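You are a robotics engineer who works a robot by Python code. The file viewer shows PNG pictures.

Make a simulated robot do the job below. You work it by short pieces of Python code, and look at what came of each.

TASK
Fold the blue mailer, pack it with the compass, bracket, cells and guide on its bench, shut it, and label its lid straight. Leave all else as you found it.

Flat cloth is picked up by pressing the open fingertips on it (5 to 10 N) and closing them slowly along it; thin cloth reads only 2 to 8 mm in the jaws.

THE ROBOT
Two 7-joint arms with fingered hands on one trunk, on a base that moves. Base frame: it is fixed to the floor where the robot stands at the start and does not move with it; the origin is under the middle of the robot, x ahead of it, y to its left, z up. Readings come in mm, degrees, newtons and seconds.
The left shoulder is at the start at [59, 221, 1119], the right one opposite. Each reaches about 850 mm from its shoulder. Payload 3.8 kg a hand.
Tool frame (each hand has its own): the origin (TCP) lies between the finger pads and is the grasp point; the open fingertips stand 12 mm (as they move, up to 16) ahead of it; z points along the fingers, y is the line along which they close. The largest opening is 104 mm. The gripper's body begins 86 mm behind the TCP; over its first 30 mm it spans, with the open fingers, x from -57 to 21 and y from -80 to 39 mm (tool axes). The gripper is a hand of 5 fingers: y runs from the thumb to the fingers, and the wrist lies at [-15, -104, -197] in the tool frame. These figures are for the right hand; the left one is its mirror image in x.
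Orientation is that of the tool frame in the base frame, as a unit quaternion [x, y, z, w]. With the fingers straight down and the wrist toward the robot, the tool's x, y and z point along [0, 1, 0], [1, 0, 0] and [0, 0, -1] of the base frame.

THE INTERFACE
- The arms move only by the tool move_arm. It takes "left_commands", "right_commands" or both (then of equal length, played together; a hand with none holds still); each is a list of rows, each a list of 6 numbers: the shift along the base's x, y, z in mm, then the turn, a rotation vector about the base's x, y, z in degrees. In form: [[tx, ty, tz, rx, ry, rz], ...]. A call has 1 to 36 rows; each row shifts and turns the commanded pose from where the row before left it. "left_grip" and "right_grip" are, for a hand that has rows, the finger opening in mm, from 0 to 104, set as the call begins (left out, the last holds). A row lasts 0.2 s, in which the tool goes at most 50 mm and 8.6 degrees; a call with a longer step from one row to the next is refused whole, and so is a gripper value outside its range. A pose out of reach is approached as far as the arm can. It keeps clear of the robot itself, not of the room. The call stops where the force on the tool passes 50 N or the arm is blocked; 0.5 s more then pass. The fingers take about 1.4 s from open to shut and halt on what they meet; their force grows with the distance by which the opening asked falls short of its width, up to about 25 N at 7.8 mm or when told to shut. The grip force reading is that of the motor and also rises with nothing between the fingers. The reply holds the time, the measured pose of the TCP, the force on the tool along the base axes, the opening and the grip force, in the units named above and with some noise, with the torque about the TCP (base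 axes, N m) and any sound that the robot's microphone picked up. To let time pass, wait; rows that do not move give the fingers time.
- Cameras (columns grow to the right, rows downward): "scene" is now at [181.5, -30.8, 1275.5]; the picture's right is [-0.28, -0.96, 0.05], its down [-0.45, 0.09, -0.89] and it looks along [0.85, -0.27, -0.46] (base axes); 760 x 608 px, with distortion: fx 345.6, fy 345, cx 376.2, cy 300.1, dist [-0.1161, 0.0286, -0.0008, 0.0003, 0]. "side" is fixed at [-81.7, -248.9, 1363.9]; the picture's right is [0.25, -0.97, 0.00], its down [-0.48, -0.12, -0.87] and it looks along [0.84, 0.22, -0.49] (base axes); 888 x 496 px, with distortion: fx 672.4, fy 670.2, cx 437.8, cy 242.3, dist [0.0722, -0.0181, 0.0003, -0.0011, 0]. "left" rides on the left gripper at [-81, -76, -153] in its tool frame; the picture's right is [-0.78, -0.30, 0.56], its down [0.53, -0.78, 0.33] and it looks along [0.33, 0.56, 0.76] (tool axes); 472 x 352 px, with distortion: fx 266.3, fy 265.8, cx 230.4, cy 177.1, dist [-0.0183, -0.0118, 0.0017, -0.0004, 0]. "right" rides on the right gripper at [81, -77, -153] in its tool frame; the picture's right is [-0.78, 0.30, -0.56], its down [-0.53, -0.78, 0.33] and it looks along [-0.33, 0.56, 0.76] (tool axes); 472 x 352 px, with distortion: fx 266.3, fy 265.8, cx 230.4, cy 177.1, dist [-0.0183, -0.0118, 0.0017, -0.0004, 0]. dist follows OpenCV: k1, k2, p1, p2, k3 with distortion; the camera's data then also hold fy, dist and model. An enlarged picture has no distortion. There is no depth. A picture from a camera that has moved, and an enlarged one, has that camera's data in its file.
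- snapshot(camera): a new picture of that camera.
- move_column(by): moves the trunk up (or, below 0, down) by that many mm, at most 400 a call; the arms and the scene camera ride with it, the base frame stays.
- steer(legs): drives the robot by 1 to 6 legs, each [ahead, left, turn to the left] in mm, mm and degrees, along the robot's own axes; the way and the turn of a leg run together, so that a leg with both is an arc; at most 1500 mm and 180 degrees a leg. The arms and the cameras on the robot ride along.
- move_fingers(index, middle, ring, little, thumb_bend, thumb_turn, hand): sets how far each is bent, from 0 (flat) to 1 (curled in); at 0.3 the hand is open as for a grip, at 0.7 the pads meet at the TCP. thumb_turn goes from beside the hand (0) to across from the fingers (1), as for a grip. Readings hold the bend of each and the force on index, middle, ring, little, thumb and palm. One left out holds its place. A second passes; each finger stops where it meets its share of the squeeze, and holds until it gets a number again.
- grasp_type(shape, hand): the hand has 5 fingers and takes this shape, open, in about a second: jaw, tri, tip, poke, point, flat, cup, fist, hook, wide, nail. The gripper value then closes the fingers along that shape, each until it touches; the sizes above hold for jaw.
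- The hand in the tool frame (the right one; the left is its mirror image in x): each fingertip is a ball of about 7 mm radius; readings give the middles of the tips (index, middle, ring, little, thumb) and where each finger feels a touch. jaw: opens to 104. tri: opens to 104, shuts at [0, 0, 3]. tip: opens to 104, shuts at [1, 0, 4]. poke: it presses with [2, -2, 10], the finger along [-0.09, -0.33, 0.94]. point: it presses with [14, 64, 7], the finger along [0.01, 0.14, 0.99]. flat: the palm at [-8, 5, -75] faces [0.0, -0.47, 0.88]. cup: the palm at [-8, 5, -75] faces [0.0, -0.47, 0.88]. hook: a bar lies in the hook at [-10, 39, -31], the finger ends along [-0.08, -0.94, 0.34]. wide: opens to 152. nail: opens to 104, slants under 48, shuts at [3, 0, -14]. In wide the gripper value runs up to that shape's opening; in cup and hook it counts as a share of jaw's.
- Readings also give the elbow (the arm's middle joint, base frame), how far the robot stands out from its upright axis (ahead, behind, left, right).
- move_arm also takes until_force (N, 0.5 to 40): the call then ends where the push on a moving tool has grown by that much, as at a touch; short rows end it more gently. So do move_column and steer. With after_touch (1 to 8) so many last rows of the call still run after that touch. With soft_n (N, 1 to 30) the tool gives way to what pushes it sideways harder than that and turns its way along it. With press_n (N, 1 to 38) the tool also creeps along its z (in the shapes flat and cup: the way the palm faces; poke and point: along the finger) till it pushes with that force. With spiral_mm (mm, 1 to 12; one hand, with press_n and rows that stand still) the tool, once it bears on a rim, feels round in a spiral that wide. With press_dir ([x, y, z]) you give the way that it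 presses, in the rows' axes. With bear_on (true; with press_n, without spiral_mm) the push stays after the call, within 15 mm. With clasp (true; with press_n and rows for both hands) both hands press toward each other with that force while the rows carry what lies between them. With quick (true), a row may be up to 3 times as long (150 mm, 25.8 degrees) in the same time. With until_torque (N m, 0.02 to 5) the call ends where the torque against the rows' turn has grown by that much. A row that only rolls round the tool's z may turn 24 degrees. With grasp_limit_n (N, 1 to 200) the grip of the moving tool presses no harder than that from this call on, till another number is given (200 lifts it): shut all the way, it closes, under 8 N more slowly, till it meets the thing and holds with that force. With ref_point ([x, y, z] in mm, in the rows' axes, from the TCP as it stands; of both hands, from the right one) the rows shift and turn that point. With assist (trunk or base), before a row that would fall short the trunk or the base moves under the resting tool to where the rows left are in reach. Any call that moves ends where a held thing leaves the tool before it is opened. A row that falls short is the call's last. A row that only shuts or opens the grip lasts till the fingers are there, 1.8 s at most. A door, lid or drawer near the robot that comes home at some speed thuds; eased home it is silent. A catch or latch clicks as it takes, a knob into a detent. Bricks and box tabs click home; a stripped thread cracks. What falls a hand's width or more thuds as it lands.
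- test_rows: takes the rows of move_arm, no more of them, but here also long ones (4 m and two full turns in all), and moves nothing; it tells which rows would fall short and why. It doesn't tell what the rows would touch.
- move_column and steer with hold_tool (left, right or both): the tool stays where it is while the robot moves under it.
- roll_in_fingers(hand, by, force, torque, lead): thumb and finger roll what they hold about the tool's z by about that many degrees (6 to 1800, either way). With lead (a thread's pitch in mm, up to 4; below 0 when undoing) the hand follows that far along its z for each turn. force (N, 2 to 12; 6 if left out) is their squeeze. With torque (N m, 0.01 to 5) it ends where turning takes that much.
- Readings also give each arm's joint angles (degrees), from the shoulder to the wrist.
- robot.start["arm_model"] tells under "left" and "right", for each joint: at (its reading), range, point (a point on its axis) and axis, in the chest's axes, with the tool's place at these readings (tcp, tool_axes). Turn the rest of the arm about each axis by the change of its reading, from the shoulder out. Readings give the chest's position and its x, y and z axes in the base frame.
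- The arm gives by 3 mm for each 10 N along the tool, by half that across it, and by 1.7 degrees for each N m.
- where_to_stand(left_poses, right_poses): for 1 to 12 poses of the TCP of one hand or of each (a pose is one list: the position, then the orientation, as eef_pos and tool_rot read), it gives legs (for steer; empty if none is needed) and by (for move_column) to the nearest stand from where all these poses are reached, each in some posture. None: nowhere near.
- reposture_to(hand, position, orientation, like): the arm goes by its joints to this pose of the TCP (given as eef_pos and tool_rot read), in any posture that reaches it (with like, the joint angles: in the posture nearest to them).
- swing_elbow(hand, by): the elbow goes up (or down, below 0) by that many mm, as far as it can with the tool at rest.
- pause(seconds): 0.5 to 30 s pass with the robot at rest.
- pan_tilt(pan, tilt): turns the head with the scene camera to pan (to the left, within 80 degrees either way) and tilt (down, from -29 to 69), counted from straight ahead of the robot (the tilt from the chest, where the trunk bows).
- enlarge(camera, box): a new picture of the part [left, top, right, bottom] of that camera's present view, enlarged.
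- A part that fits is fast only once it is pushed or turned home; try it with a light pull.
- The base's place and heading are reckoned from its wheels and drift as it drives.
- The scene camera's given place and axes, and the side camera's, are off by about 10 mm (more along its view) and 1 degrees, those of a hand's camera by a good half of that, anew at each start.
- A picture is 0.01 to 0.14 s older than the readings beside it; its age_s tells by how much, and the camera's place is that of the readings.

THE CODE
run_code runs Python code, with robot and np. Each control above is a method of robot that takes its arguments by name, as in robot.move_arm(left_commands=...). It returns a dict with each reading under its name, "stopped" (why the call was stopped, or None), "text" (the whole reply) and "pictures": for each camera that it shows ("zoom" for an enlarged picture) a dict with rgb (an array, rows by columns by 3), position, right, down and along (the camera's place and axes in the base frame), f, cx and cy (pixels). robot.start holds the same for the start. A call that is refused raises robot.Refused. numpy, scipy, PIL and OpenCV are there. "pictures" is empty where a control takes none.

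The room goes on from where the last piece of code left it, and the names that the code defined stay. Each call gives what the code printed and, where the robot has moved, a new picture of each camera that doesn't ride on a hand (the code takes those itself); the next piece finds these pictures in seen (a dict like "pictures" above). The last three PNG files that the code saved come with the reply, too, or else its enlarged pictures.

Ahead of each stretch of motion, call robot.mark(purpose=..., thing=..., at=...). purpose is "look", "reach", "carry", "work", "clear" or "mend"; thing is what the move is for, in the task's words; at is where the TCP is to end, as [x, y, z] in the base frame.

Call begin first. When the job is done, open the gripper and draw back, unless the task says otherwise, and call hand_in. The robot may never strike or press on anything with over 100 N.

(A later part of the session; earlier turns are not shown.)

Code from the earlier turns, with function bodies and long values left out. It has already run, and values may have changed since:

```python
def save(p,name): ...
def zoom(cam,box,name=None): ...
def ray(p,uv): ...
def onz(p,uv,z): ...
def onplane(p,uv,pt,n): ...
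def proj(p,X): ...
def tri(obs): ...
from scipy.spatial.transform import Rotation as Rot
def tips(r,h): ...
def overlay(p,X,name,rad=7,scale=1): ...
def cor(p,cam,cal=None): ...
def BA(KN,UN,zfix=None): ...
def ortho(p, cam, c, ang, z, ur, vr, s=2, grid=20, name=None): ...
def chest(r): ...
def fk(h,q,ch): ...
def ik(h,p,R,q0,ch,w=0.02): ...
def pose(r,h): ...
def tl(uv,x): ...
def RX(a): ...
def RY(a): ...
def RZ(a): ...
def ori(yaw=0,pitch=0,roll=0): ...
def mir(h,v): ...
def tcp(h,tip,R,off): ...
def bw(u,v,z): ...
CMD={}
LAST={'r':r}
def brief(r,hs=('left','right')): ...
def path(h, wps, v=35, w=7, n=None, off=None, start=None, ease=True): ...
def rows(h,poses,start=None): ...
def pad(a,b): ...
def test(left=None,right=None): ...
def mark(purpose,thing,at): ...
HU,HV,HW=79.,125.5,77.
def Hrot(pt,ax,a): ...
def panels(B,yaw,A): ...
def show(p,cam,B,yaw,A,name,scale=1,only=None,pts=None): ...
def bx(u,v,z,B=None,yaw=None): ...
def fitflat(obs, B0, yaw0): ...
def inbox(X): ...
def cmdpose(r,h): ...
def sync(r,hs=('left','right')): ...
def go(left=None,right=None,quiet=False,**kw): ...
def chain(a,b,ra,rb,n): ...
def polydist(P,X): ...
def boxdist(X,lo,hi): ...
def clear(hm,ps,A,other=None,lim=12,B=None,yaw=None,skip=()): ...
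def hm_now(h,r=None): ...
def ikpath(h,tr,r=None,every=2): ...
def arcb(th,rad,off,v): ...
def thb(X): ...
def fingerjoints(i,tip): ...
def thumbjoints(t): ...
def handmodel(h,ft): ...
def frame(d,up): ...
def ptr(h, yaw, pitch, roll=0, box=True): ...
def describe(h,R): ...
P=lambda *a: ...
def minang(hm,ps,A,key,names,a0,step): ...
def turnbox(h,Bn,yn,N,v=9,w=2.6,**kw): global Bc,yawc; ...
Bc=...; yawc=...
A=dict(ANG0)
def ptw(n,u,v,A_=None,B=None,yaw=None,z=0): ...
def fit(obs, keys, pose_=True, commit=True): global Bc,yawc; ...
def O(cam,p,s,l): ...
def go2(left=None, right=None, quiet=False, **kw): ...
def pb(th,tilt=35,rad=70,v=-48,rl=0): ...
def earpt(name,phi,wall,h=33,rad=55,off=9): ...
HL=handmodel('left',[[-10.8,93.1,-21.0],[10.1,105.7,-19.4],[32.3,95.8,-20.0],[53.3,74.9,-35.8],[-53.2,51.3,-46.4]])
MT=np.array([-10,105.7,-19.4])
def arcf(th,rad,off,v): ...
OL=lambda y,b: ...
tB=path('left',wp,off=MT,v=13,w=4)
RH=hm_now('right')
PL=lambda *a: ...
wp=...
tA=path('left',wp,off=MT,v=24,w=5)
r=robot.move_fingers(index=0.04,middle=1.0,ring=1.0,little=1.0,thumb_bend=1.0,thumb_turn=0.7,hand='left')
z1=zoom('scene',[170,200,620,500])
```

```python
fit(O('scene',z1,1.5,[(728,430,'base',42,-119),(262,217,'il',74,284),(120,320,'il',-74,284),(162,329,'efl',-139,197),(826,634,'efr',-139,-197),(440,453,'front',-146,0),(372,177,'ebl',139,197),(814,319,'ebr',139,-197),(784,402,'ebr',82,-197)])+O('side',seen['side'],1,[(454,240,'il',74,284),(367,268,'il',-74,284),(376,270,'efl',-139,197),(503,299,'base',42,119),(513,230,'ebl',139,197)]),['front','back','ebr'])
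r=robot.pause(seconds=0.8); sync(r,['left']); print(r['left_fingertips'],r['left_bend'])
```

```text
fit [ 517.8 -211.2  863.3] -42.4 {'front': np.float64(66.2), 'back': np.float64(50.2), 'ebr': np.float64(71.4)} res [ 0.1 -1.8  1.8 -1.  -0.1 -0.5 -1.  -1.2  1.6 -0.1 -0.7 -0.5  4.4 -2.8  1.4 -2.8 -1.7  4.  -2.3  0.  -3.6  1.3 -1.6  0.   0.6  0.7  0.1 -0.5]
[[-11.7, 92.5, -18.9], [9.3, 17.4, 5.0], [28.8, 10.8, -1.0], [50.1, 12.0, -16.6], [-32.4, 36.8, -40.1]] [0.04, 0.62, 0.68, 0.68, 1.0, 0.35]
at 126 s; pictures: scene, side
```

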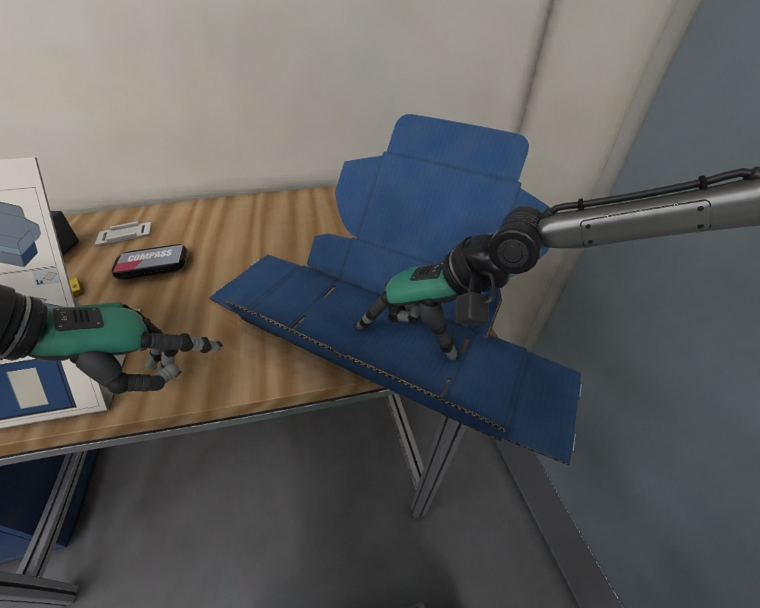

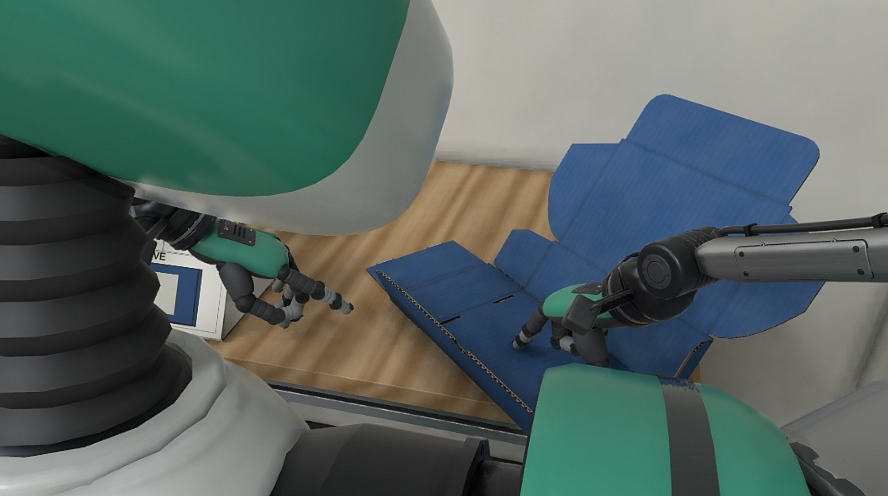

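```python
A.update(back=54,ebr=68)
PTL=np.array([11.7,92.5,-18.9])
HLp=handmodel('left',[[-11.7,92.5,-18.9],[9.9,-7.1,-56.5],[24.8,-9.7,-62.1],[36.8,-10.7,-67.4],[-19,31,-27]]); RH=hm_now('right')
wp=[(earpt('efl',0,66,42,55,20),PL(-28,40,0)),(earpt('efl',12,70,38),PL(-32,42,0)),(earpt('efl',45,73,32),PL(-45,46,0)),(earpt('efl',78,68,26),PL(-60,50,0)),(earpt('efl',108,64,21),PL(-72,54,0)),(earpt('efl',135,61,20),PL(-80,56,0))]
tE=path('left',wp,off=PTL,v=13,w=5); a=0
for i,ps in enumerate(tE):
    wl=np.interp(a,[0,12,45,78,108,135],[66,70,73,68,64,61]); a=minang(HLp,ps,{**A,'front':wl},'efl',['efl'],a+(6 if i>4 else 0),1)
    print(i,np.round(inbox(ps[0]+ps[1]@mir('left',PTL))),'ear',a,clear(HLp,ps,{**A,'front':wl,'efl':a},RH,lim=14))
test(left=tE); ikpath('left',tE,every=4)
```

```text
0 [-160.  155.   44.] ear 0 
1 [-153.  160.   39.] ear 0 board:palm13
2 [-143.  166.   34.] ear 0 board:palm5
3 [-132.  171.   30.] ear 0 board:palm-3
4 [-120.  176.   29.] ear 0 board:palm-5
5 [-108.  179.   30.] ear 6 efl:indexD11 board:wrist-7
6 [-95. 179.  34.] ear 12 efl:indexD5 board:wrist-9
7 [-83. 177.  36.] ear 19 efl:indexD1 board:wrist-10
8 [-71. 175.  37.] ear 31 efl:indexD1 board:wrist-24
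9 [-61. 171.  38.] ear 41 efl:indexD1 board:wrist-22
10 [-54. 164.  39.] ear 51 efl:indexD1 board:wrist-7
11 [-48. 156.  41.] ear 61 efl:indexD0 board:wrist8
12 [-43. 148.  42.] ear 72 efl:indexD1
13 [-39. 139.  42.] ear 82 efl:indexD1
14 [-38. 129.  42.] ear 93 efl:indexD0
15 [-38. 117.  42.] ear 106 efl:indexD1
16 [-42. 104.  41.] ear 119 efl:indexD1
17 [-46.  95.  39.] ear 130 efl:indexD1
18 [-49.  90.  38.] ear 136 efl:indexD1
19 rows: every row is in reach
left fingertips at the last pose, as now bent (base frame): [[542.0, -112.0, 902.0], [599.0, -54.0, 903.0], [616.0, -59.0, 912.0], [631.0, -74.0, 928.0], [543.0, -60.0, 936.0]]
   0 [ 48.  60. -36. 115.  84. -70. -25.] 0.0 elb [ 176.  388. 1007.]
   4 [ 55.  50. -41. 104.  80. -73. -29.] 0.0 elb [216. 356. 992.]
   8 [ 68.  36. -46.  85.  80. -83. -42.] 0.0 elb [ 280.  298. 1005.]
   12 [ 79.  21. -52.  63.  80. -91. -63.] 0.0 elb [ 327.  228. 1039.]
   16 [ 86.  11. -57.  53.  80. -96. -78.] 0.0 elb [ 344.  175. 1064.]
   18 [ 85.  10. -57.  55.  80. -97. -80.] 0.0 elb [ 344.  173. 1061.]
at 126 s; pictures: scene, side
```

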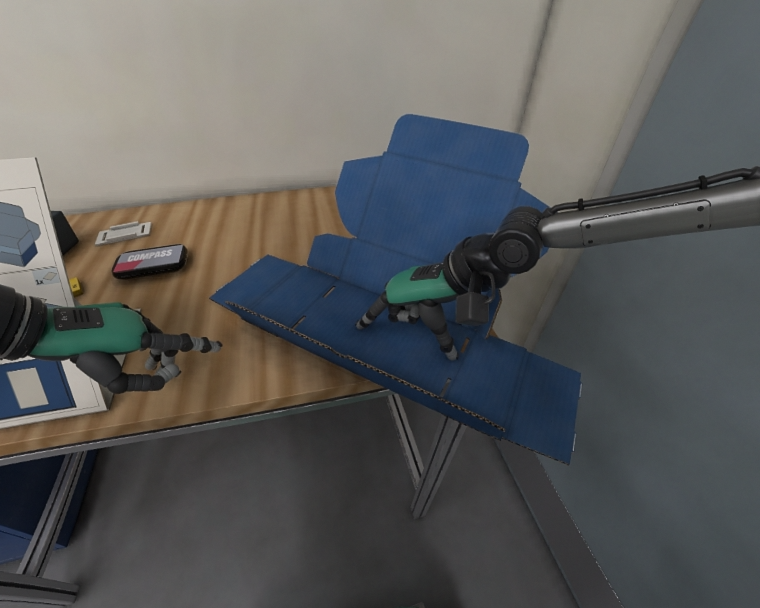

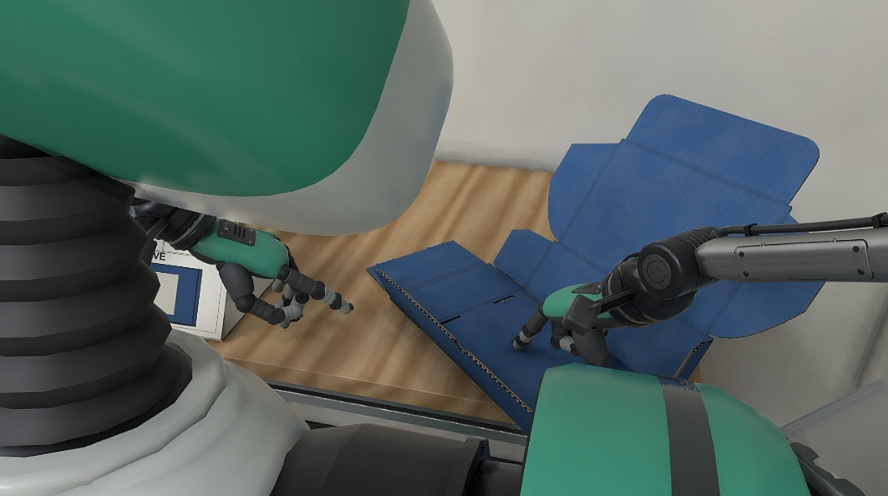

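```python
def armclear(h,tr,r=None,A_=None,lim=25):
    r=r or LAST['r']; q=np.array(r[h+'_joint angles']); out=[]
    for i,(p,R) in enumerate(tr):
        q,ep,er=ik(h,p,R,q,chest(r)); J=fk(h,q,chest(r))[2]
        S=np.array(chain(J[3],J[5],42,30,9)+chain(J[1],J[3],55,50,6)); c=clear((S,np.array(['forearm']*9+['upper']*6)),(np.zeros(3),np.eye(3)),A if A_ is None else A_,None,lim=lim)
        if c or ep>1: out.append(f'{i}:{c}'+(f' short{ep:.0f}' if ep>1 else ''))
    print('arm',out)
wp=[(earpt('efl',0,66,42,55,20),PL(-4,43,0)),(earpt('efl',12,70,38),PL(-2,47,0)),(earpt('efl',45,73,32),PL(-16,55,0)),(earpt('efl',78,68,26),PL(-40,58,0)),(earpt('efl',108,64,21),PL(-64,57,0)),(earpt('efl',135,61,20),PL(-78,56,0))]
tE=path('left',wp,off=PTL,v=14,w=6); a=0
for i,ps in enumerate(tE):
    wl=np.interp(a,[0,12,45,78,108,135],[66,70,73,68,64,61]); a=minang(HLp,ps,{**A,'front':wl},'efl',['efl'],a+(5 if i>6 else 0),1)
    print(i,np.round(inbox(ps[0]+ps[1]@mir('left',PTL))),'ear',a,clear(HLp,ps,{**A,'front':wl,'efl':a},RH,lim=20))
test(left=tE); armclear('left',tE)
```

```text
0 [-161.  154.   44.] ear 0 
1 [-153.  160.   39.] ear 0 
2 [-143.  166.   34.] ear 0 
3 [-132.  171.   31.] ear 0 
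4 [-119.  176.   29.] ear 0 efl:indexD16
5 [-106.  179.   30.] ear 0 efl:indexD4
6 [-94. 179.  34.] ear 11 efl:indexM1
7 [-81. 177.  36.] ear 21 efl:indexM0
8 [-69. 174.  37.] ear 33 efl:indexM0
9 [-60. 170.  38.] ear 42 efl:indexM1
10 [-54. 164.  39.] ear 50 efl:indexM0
11 [-49. 158.  40.] ear 59 efl:indexD1
12 [-46. 152.  41.] ear 66 efl:indexD0
13 [-43. 147.  42.] ear 73 efl:indexD0
14 [-40. 141.  42.] ear 80 efl:indexD0
15 [-38. 135.  42.] ear 87 efl:indexD1
16 [-37. 128.  42.] ear 94 efl:indexD1
17 [-38. 121.  42.] ear 101 efl:indexD0
18 [-39. 113.  41.] ear 109 efl:indexD0
19 [-42. 104.  40.] ear 119 efl:indexD0
20 [-46.  95.  39.] ear 130 efl:indexD1
21 [-49.  90.  38.] ear 135 efl:indexD0
22 rows: every row is in reach
left fingertips at the last pose, as now bent (base frame): [[542.0, -112.0, 902.0], [597.0, -52.0, 903.0], [614.0, -56.0, 912.0], [630.0, -71.0, 929.0], [542.0, -60.0, 937.0]]
arm []
at 126 s; pictures: scene, side
```

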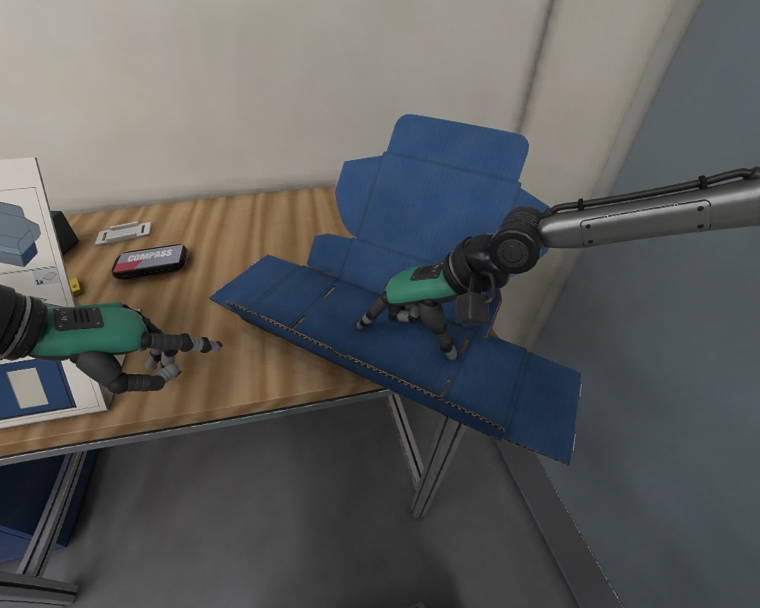

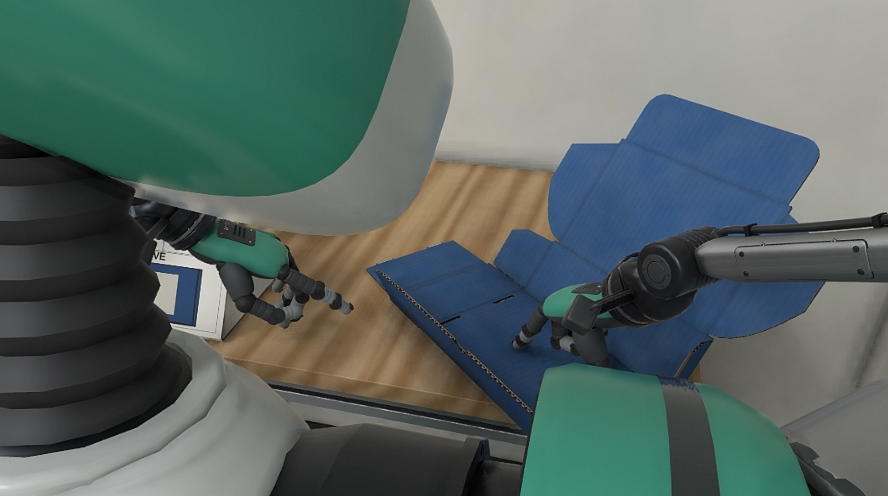

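```python
r=robot.pause(seconds=1.0); print(r['left_fingertips'],r['left_bend'])
mark('work','blue mailer',tE[-1][0])
r=go2(left=tE+[tE[-1]]); print(inbox(tips(r,'left'))[0],r['left_fingertips'])
z1=zoom('scene',[170,200,500,440]); show(z1,'scene',Bc,yawc,{**A,'front':61,'efl':130},'a.png',1.3,pts=tips(r,'left')[:1])
```

```text
[[-11.7, 92.5, -18.9], [9.9, -18.3, -22.6], [23.0, -23.2, -27.8], [40.0, -13.6, -33.5], [-34.3, 39.2, -42.5]] [0.04, 0.84, 0.85, 0.83, 1.0, 0.55]
t 132.2 stopped: None
  left [596.6, -34.4, 912.0] F [0.9, -0.8, 0.6] M [-0.06, 0.0, 0.08] gap 47.3 gf 0.1 ff [0.6, 0.1, 0.0, 0.0, 0.1, 0.0] elb [ 340.  177. 1051.]
  right [497.6, -241.8, 864.8] F [0.7, 2.4, 12.9] M [0.06, 0.0, 0.11] gap 126.9 gf 6.1 ff [6.7, 0.1, 0.1, 0.0, 6.3, 0.0] elb [ 219. -522. 1218.]
  extra {'left_touch': [[-10.7, 103.0, -22.3], None, None, None, None], 'right_still pressing with': 12, 'right_touch': [[8.6, 69.8, 2.5], None, None, None, [-1.5, -71.9, 2.0]], "left joints allow a turn about the tool's z of": [30.0, -180.0]}
[-41.5  87.2  41.5] [[-7.1, 95.8, -22.7], [8.5, -6.6, -57.1], [24.3, -9.5, -62.5], [40.3, -10.8, -66.5], [-23.1, 35.9, -34.8]]
at 133 s; pictures: scene, side, a.png
```

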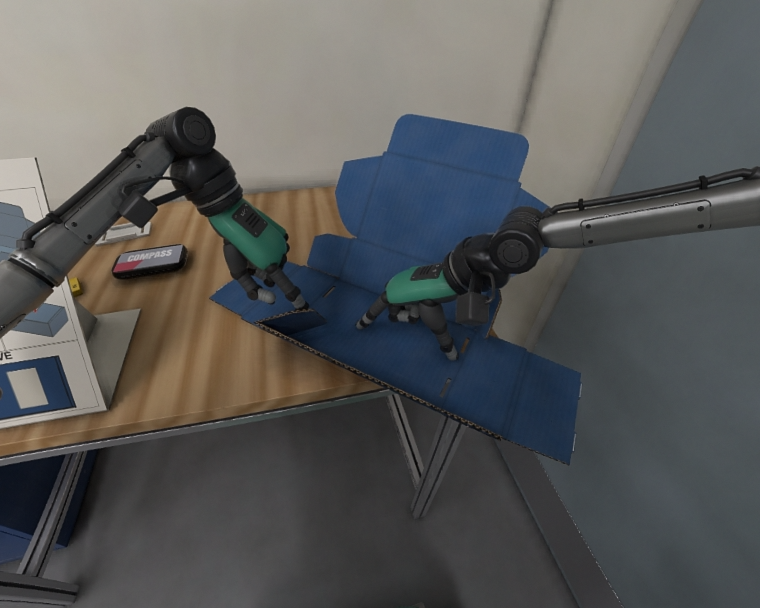

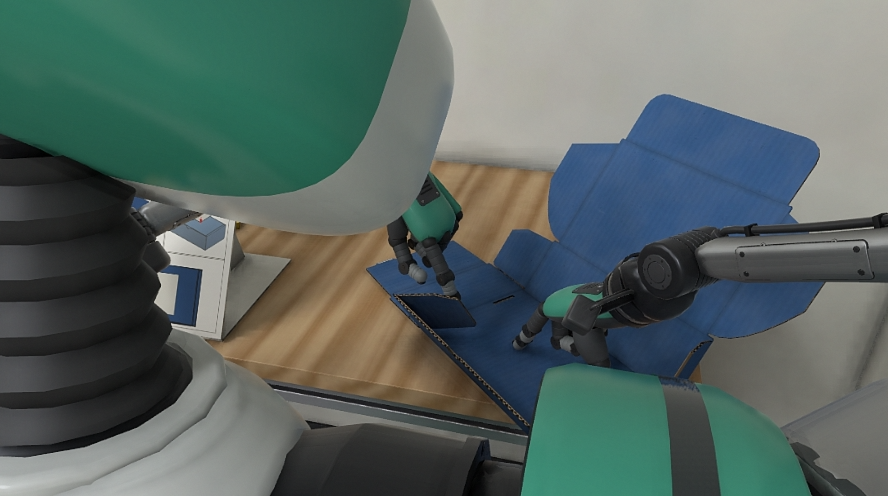

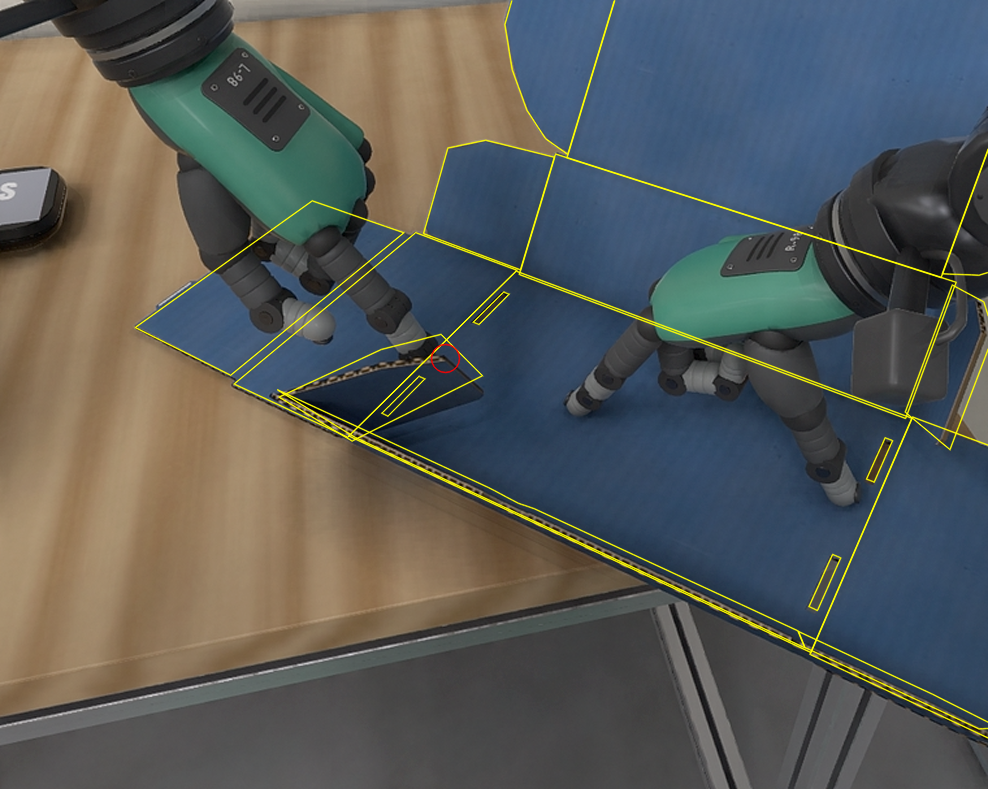

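```python
sync(r,['left'])
wp=[(earpt('efl',100,62,24),PL(-72,56,0)),(earpt('efl',62,64,32),PL(-55,57,0)),(np.array([560,5,965.]),ptr('left',-84,55,0,False)),(np.array([520,20,1000.]),ptr('left',-78,50,0,False))]
tE=path('left',wp,off=PTL,v=24,w=6)
print([clear(HLp,ps,{**A,'efl':66},RH,lim=20,skip=('efl',)) for ps in tE]); test(left=tE); armclear('left',tE)
sync(r,['right']); p,R=CMD['right']; Bn=np.array([520,-238,863.3]); yn=28
trR=path('right',[(Bn+RZ(yn-yawc)@(p-Bc),RZ(yn-yawc)@R)],v=9,w=3); test(right=trR); ikpath('right',trR,every=5)
for t in np.linspace(0,1,6): print(clear(HLp,tE[-1],{**A,'efl':66},None,lim=30,B=Bc+(Bn-Bc)*t,yaw=yawc+(yn-yawc)*t))
```

```text
['', '', '', '', '', '', 'board:wrist18', 'board:wrist18', '', '', '', '']
12 rows: every row is in reach
left fingertips at the last pose, as now bent (base frame): [[511.0, 21.0, 1000.0], [510.0, 112.0, 1058.0], [523.0, 117.0, 1065.0], [538.0, 122.0, 1071.0], [491.0, 68.0, 1026.0]]
arm []
25 rows: every row is in reach
right fingertips at the last pose, as now bent (base frame): [[499.0, -214.0, 860.0], [552.0, -272.0, 915.0], [566.0, -268.0, 921.0], [577.0, -262.0, 926.0], [576.0, -333.0, 863.0]]
   0 [-44. 126.  35. 114. 106. -24.  -7.] 0.0 elb [ 222. -524. 1212.]
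   5 [-55. 123.  49. 105. 122. -35. -38.] 0.0 elb [ 228. -530. 1178.]
   10 [-63. 125.  57.  95. 133. -47. -61.] 0.0 elb [ 244. -521. 1161.]
   15 [-63. 132.  55.  85. 144. -57. -82.] 0.0 elb [ 269. -497. 1167.]
   20 [ -63.  141.   50.   73.  153.  -69. -100.] 0.0 elb [ 295. -464. 1173.]
   22 [ -63.  144.   48.   69.  155.  -73. -106.] 1.1 elb [ 302. -452. 1175.]
   23 [ -63.  144.   49.   69.  154.  -73. -108.] 3.1 elb [ 302. -452. 1175.]
   24 [ -63.  144.   49.   69.  154.  -74. -109.] 4.2 elb [ 302. -451. 1175.]
at 133 s; pictures: scene, side
```

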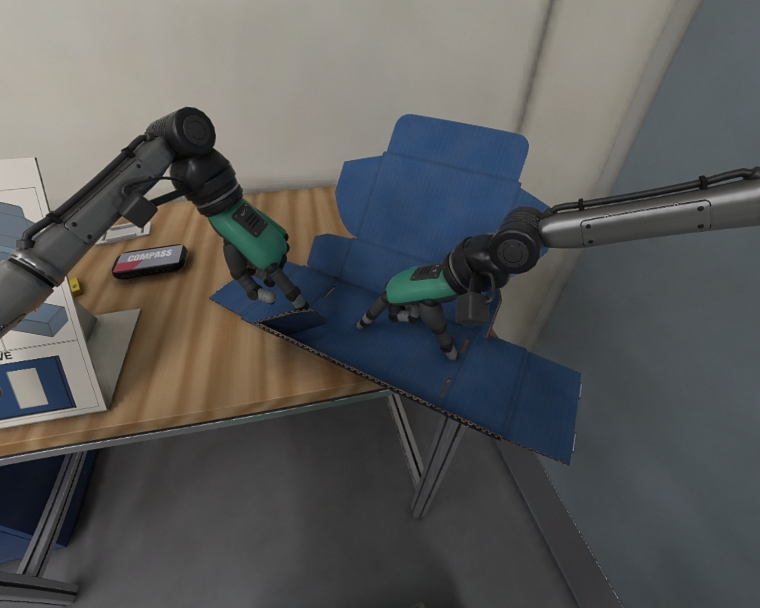

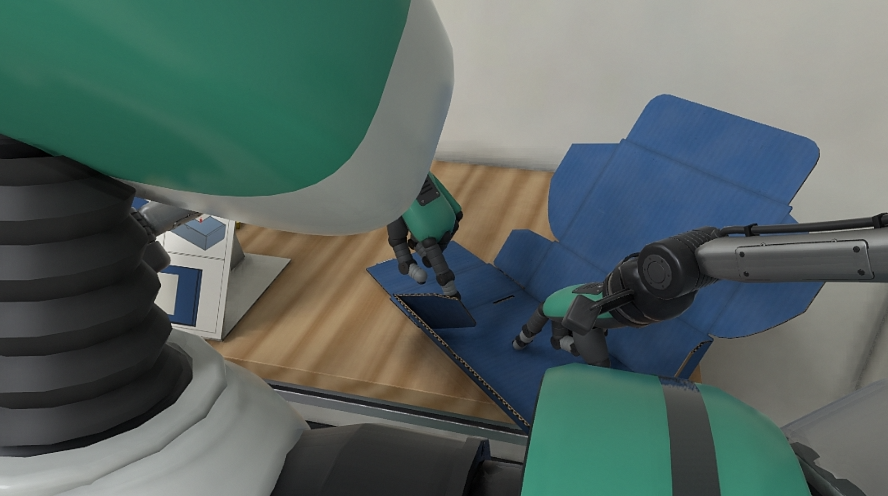

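```python
mark('clear','blue mailer',tE[-1][0])
r=go2(left=tE,quiet=True)
za=zoom('scene',[170,200,500,440]); show(za,'scene',Bc,yawc,{**A,'front':62,'efl':66},'b.png',1.0)
mark('work','blue mailer',trR[-1][0])
r=go(right=[CMD['right']]*3+trR,press_n=20,press_dir=[0,0,-1],bear_on=True)
Bc=Bn.copy(); yawc=yn; print(inbox(tips(r,'right'))[[0,4]])
A.update(front=62,efl=66)
z1=zoom('scene',[150,100,650,500]); show(z1,'scene',Bc,yawc,A,'a.png',1.5,pts=tips(r,'right')[[0,4]])
```

```text
right off by [-1.4 -1.4 -2.6]
t 141.5 stopped: None
  left [503.1, 113.8, 1001.5] F [0.2, -0.6, -0.5] M [0.0, 0.0, 0.03] gap 44.5 gf 0.1 ff [0.0, 0.1, 0.0, 0.0, 0.0, 0.0] elb [ 261.  342. 1045.]
  right [540.6, -268.8, 864.4] F [-2.5, 0.5, 20.3] M [0.15, 0.15, -1.06] gap 130.3 gf 11.7 ff [12.3, 0.0, 0.0, 0.0, 11.1, 0.0] elb [ 306. -451. 1162.]
  extra {'right_still pressing with': 20, 'right_touch': [[1.2, 70.1, 0.7], None, None, None, [6.4, -79.7, -1.4]], "right joints allow a turn about the tool's z of": [80.0, 0.0]}
[[   3.4   34.     4.7]
 [  -7.  -111.5    5.7]]
at 141 s; pictures: scene, side, b.png, a.png
```

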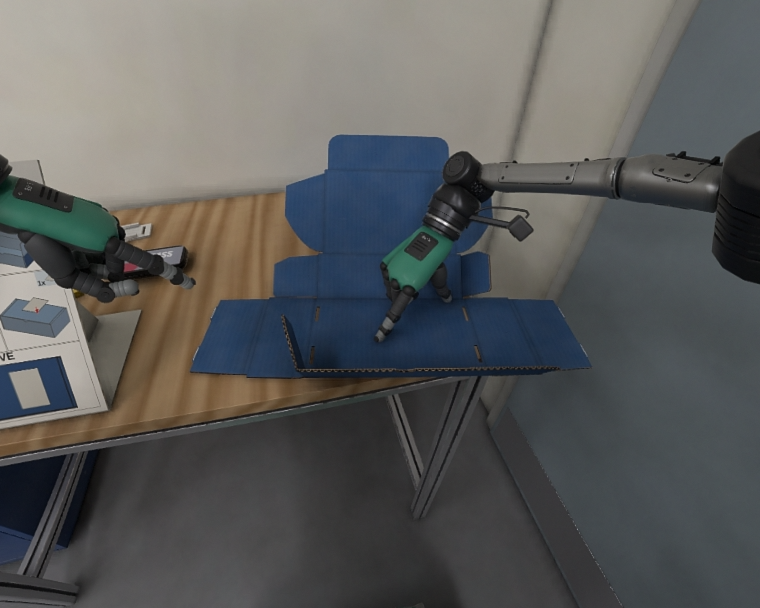

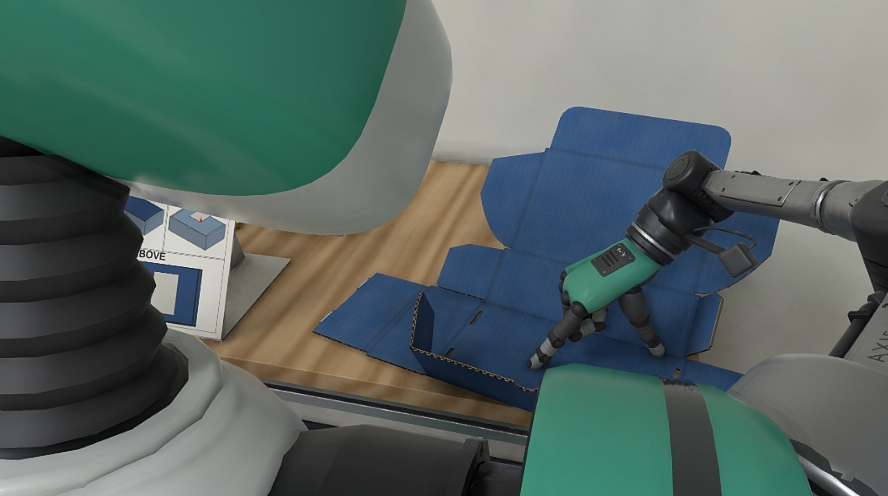

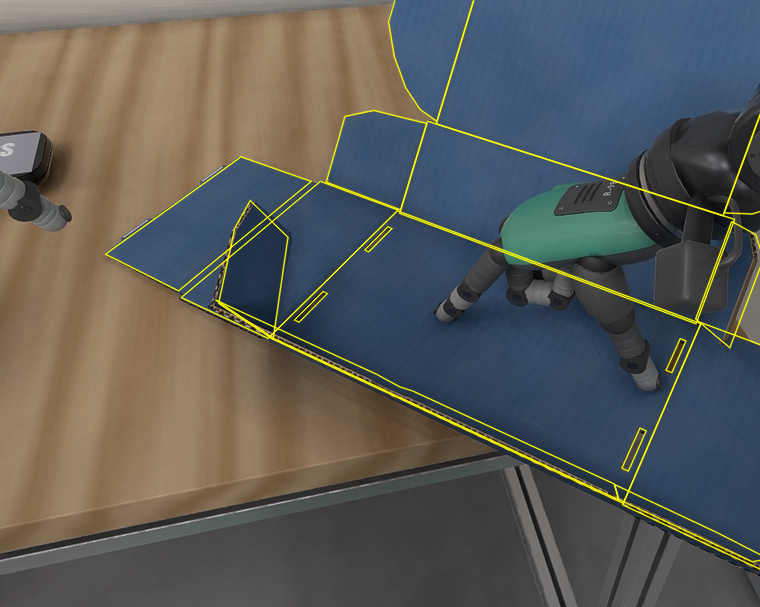

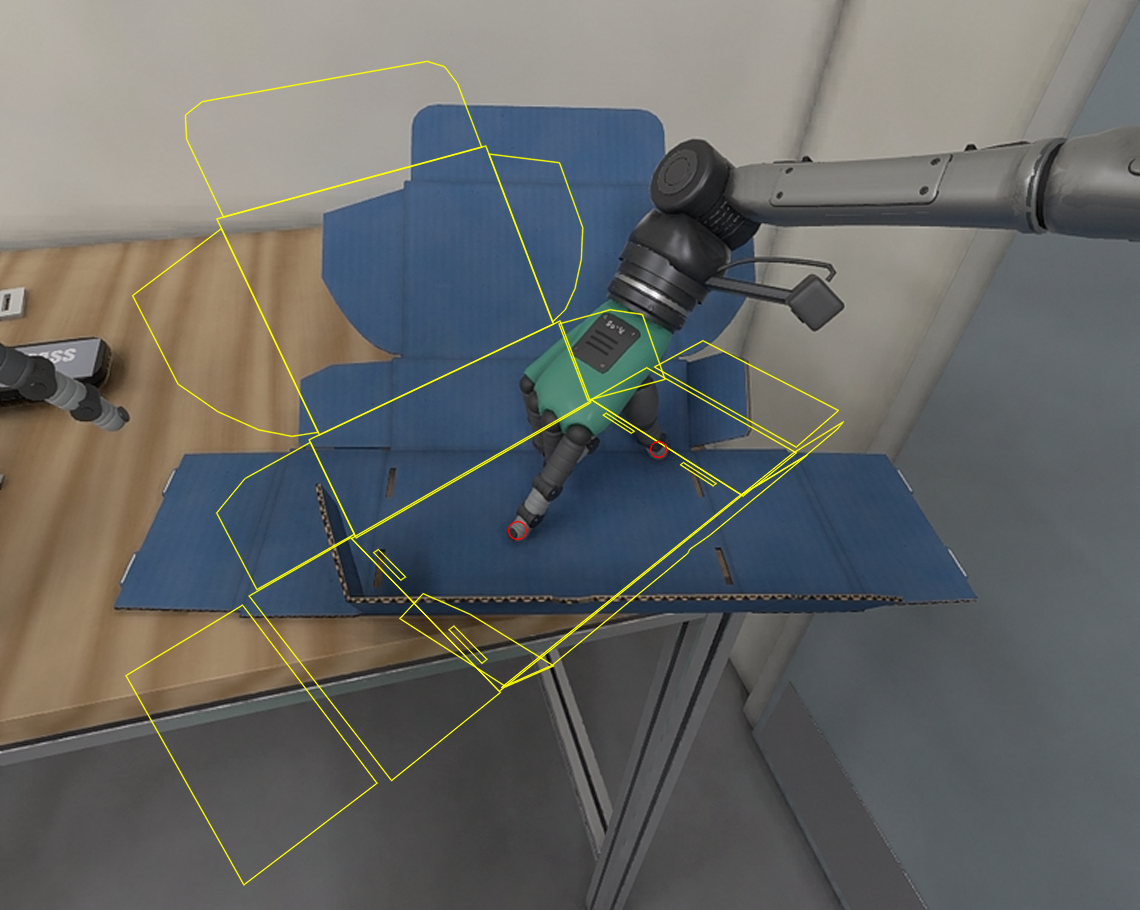

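```python
Bc=np.array([530,-228,863.3]); yawc=-13
fit(O('scene',z1,1.5,[(390,483,'base',42,119),(724,566,'base',-42,-119),(186,455,'il',74,284),(114,607,'il',-74,284),(885,454,'ir',74,-284),(976,599,'ir',-74,-284),(404,182,'lid',309.5,114.5),(324,213,'wl',280,182),(347,599,'front',-156,122.5),(319,486,'efl',-139,197),(301,381,'ebl',139,197),(748,368,'ebr',139,-197),(749,435,'ebr',82,-197)])+O('side',seen['side'],1,[(376,273,'il',74,284),(313,332,'il',-74,284),(546,148,'lid',309.5,114.5),(493,158,'wl',280,182),(411,347,'front',-156,122.5),(422,292,'efl',-139,197),(450,248,'ebl',139,197),(722,297,'ebr',139,-197),(710,349,'ebr',82,-197)]),['front','back','ebr','efl'])
T=tips(r,'right'); print(inbox(T)[[0,4]],T[0])
piv=T[0].copy(); yn=27
def about(X,a): return piv+RZ(a)@(np.array(X)-piv)
Bn=about(Bc,yn-yawc); print('Bn',Bn)
sync(r); RH=hm_now('right')
x0=bx(90,243,6)
tA=path('left',[(x0+[-20,5,60],ptr('left',-52,58,0,False)),(x0+[0,0,3],ptr('left',-45,60,0,False))],off=PTL,v=28,w=6)
wp=[(about(x0,a),ptr('left',-45-a*0.8,60-a*0.3,0,False)) for a in np.linspace(0,yn-yawc+3,5)[1:]]
tB=path('left',wp,off=PTL,v=12,w=4,start=(tA[-1][0]-[0,0,3],tA[-1][1]))
print([clear(HLp,ps,A,RH,lim=20) for ps in tA]); print([clear(HLp,ps,A,RH,lim=20,B=about(Bc,a),yaw=yawc+a,skip=('il',)) for ps,a in zip(tB[::3],np.linspace(0,yn-yawc,len(tB))[::3])])
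test(left=tA+tB); armclear('left',tA+tB)
```

```text
fit [ 514.3 -232.7  863.3] -12.5 {'front': np.float64(59.7), 'back': np.float64(41.5), 'ebr': np.float64(70.9), 'efl': np.float64(70.1)} res [ 1.4 -0.7  0.1 -0.2  0.2 -0.7  0.4  1.  -0.5  1.   0.5  1.6  1.4 -0.4  0.3  0.7  0.6 -0.4  0.2 -1.3  0.1 -2.1 -1.1 -5.8  0.7  1.1  0.5  0.5 -1.6
  0.6 -1.4 -0.6 -0.7  0.4 -0.3  0.9 -0.6 -0.4 -1.2 -0.8  0.5  1.6 -0.4  0.9]
[[-12.9  24.1   4.7]
 [ 73.8 -93.3   5.7]] [ 507.  -206.4  868. ]
Bn [ 529.4 -222.   863.3]
['', '', '', '', '', '', '', 'il:indexD17 table:indexD17', 'il:indexD10 table:indexD5']
['table:indexD2', 'table:indexD2 board:wrist3', 'table:indexD2 board:wrist-5', 'table:indexD2 board:palm-12', 'table:indexD2 board:palm-9', 'table:indexD2 board:palm2']
26 rows: every row is in reach
left fingertips at the last pose, as now bent (base frame): [[488.0, 36.0, 869.0], [480.0, 130.0, 921.0], [494.0, 135.0, 929.0], [509.0, 140.0, 934.0], [461.0, 84.0, 891.0]]
arm []
at 141 s; pictures: scene, side
```

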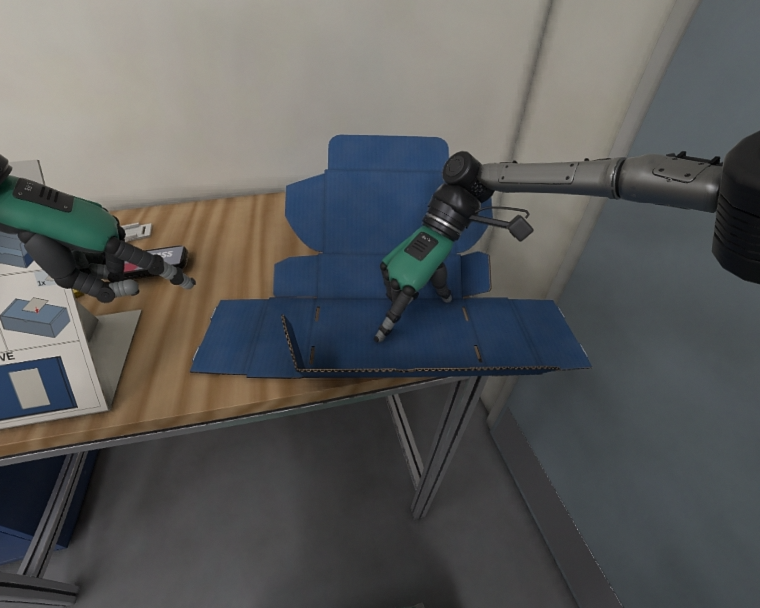

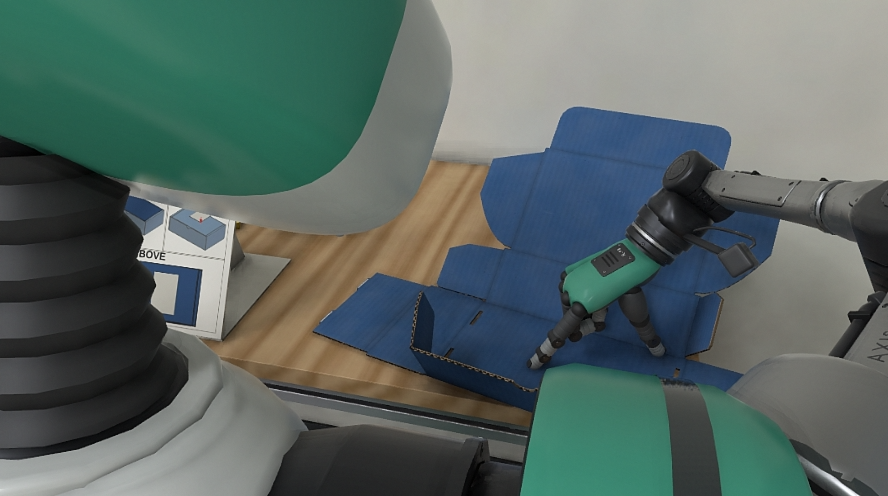

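```python
Rp=ptr('left',-38,61,0,False)
tA=path('left',[(x0+[-25,8,55],ptr('left',-45,59,0,False)),(x0+[0,0,2],Rp)],off=PTL,v=28,w=6)
wp=[(about(x0,a),ptr('left',-38-a*0.25,61,0,False)) for a in np.linspace(0,yn-yawc+3,5)[1:]]
tB=path('left',wp,off=PTL,v=12,w=4,start=(tA[-1][0]-[0,0,3],tA[-1][1]))
print([clear(HLp,ps,A,RH,lim=20) for ps in tA]); print([clear(HLp,ps,A,RH,lim=25,B=about(Bc,a),yaw=yawc+a,skip=('il',)) for ps,a in zip(tB[::3],np.linspace(0,yn-yawc,len(tB))[::3])])
test(left=tA+tB); armclear('left',tA+tB)
p,R=CMD['right']; d=T[4]-T[0]; d[2]=0; d/=np.linalg.norm(d); Rl=Rot.from_rotvec(np.cross(d,[0,0,1])*np.radians(3.5)).as_matrix()
pv=piv+[0,0,p[2]-pose(r,'right')[0][2]]
tP=path('right',[(pv+Rl@(p-pv)+[0,0,7],Rl@R)],n=3); test(right=tP)
```

```text
['', '', '', '', '', '', '', '', 'il:indexD15 table:indexD15', 'il:indexD9 table:indexD4']
['table:indexD1', 'table:indexD2', 'table:indexD2', 'table:indexD2', 'table:indexD2 board:littleM22', 'table:indexD2']
27 rows: every row is in reach
left fingertips at the last pose, as now bent (base frame): [[488.0, 36.0, 869.0], [444.0, 102.0, 942.0], [455.0, 112.0, 950.0], [466.0, 123.0, 955.0], [445.0, 59.0, 903.0]]
arm []
3 rows: every row is in reach
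right fingertips at the last pose, as now bent (base frame): [[505.0, -210.0, 863.0], [551.0, -269.0, 921.0], [564.0, -264.0, 927.0], [576.0, -258.0, 931.0], [568.0, -341.0, 874.0]]
at 141 s; pictures: scene, side
```

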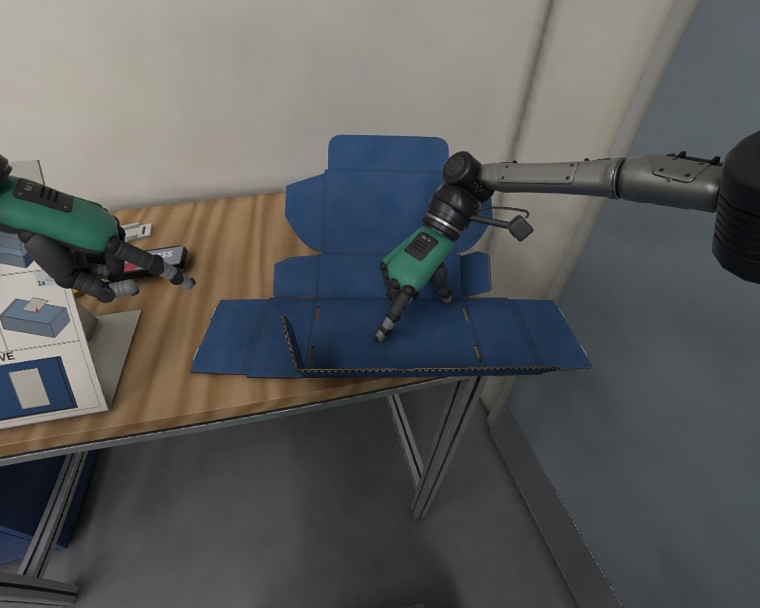

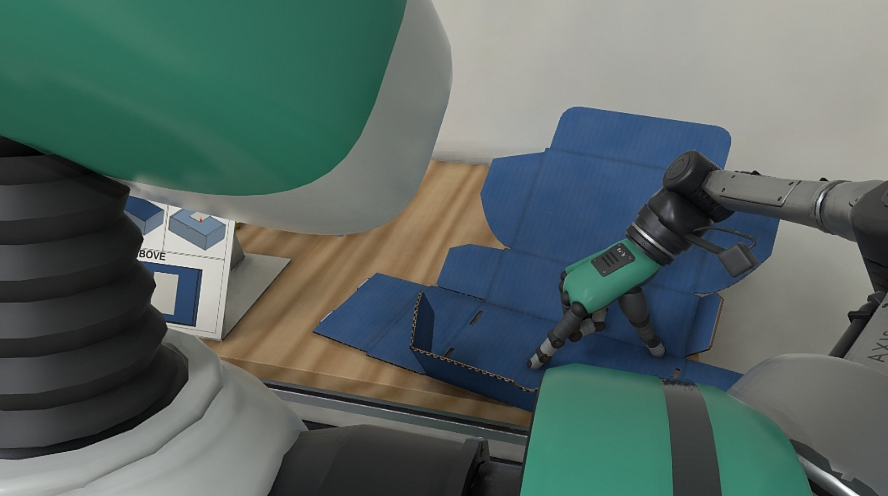

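```python
mark('mend','blue mailer',tP[-1][0])
r=go2(right=tP,quiet=True)
r=go(right=[CMD['right']]*3,press_n=6,press_dir=[0,0,-1],bear_on=True,quiet=True); brief(r,['right']); print(inbox(tips(r,'right'))[[0,4]])
mark('reach','blue mailer',tA[-1][0])
r=go2(left=tA); print(inbox(tips(r,'left'))[0],r['left_fingertips'][0])
z1=zoom('scene',[150,100,650,500]); show(z1,'scene',Bc,yawc,A,'a.png',1.5,pts=tips(r,'left')[[0]])
```

```text
t 142.8 stopped: stopped in row 3 (right hand): the held thing left the tool; the commanded pose is now the measured one
  left [504.3, 113.4, 1000.5] F [0.0, -0.5, 0.5] M [0.02, -0.02, 0.01] gap 44.5 gf 0.1 ff [0.0, 0.1, 0.1, 0.0, 0.0, 0.0] elb [ 261.  342. 1045.]
  right [541.7, -267.7, 869.9] F [0.3, 2.0, 3.4] M [0.16, 0.1, -0.06] gap 121.4 gf 1.5 ff [3.1, 0.0, 0.0, 0.1, 0.0, 0.1] elb [ 307. -454. 1174.]
  extra {'right_touch': [[6.2, 66.5, 3.8], None, None, None, None], "right joints allow a turn about the tool's z of": [80.0, 0.0], 'stopped in row 3 (right hand)': 'the held thing left the tool; the commanded pose is now the measured one'}
t 144.1 stopped: None
  right [539.9, -267.2, 871.3] F [0.4, 1.0, 4.8] M [0.32, 0.17, -0.08] gap 121.5 gf 2.1 ff [5.7, 0.0, 0.0, 0.0, 0.0, 0.0] elb [ 306. -455. 1176.]
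  extra {'left_mean force': [0.32, -0.08, -0.06], 'right_mean force': [0.99, 1.35, 5.57], 'right_still pressing with': 6, 'right_touch': [[5.1, 67.0, 4.4], None, None, None, None], "right joints allow a turn about the tool's z of": [70.0, -10.0]}
[[-15.4  18.5   5.1]
 [ 77.3 -81.6  15.5]]
t 147.0 stopped: None
  left [585.9, 45.6, 889.6] F [1.3, 0.6, 0.3] M [-0.01, 0.03, 0.02] gap 44.5 gf 0.1 ff [0.0, 0.0, 0.1, 0.1, 0.0, 0.0] elb [ 317.  251. 1023.]
  right [540.0, -268.1, 871.0] F [-0.1, 0.9, 6.0] M [0.35, 0.21, -0.11] gap 121.5 gf 3.0 ff [6.1, 0.1, 0.0, 0.0, 0.1, 0.0] elb [ 302. -453. 1175.]
  extra {'right_still pressing with': 6, 'right_touch': [[5.1, 67.3, 3.7], None, None, None, None], "left joints allow a turn about the tool's z of": [60.0, -120.0]}
[ 91.4 242.7   8.9] [-10.9, 92.0, -19.5]
at 147 s; pictures: scene, side, a.png
```

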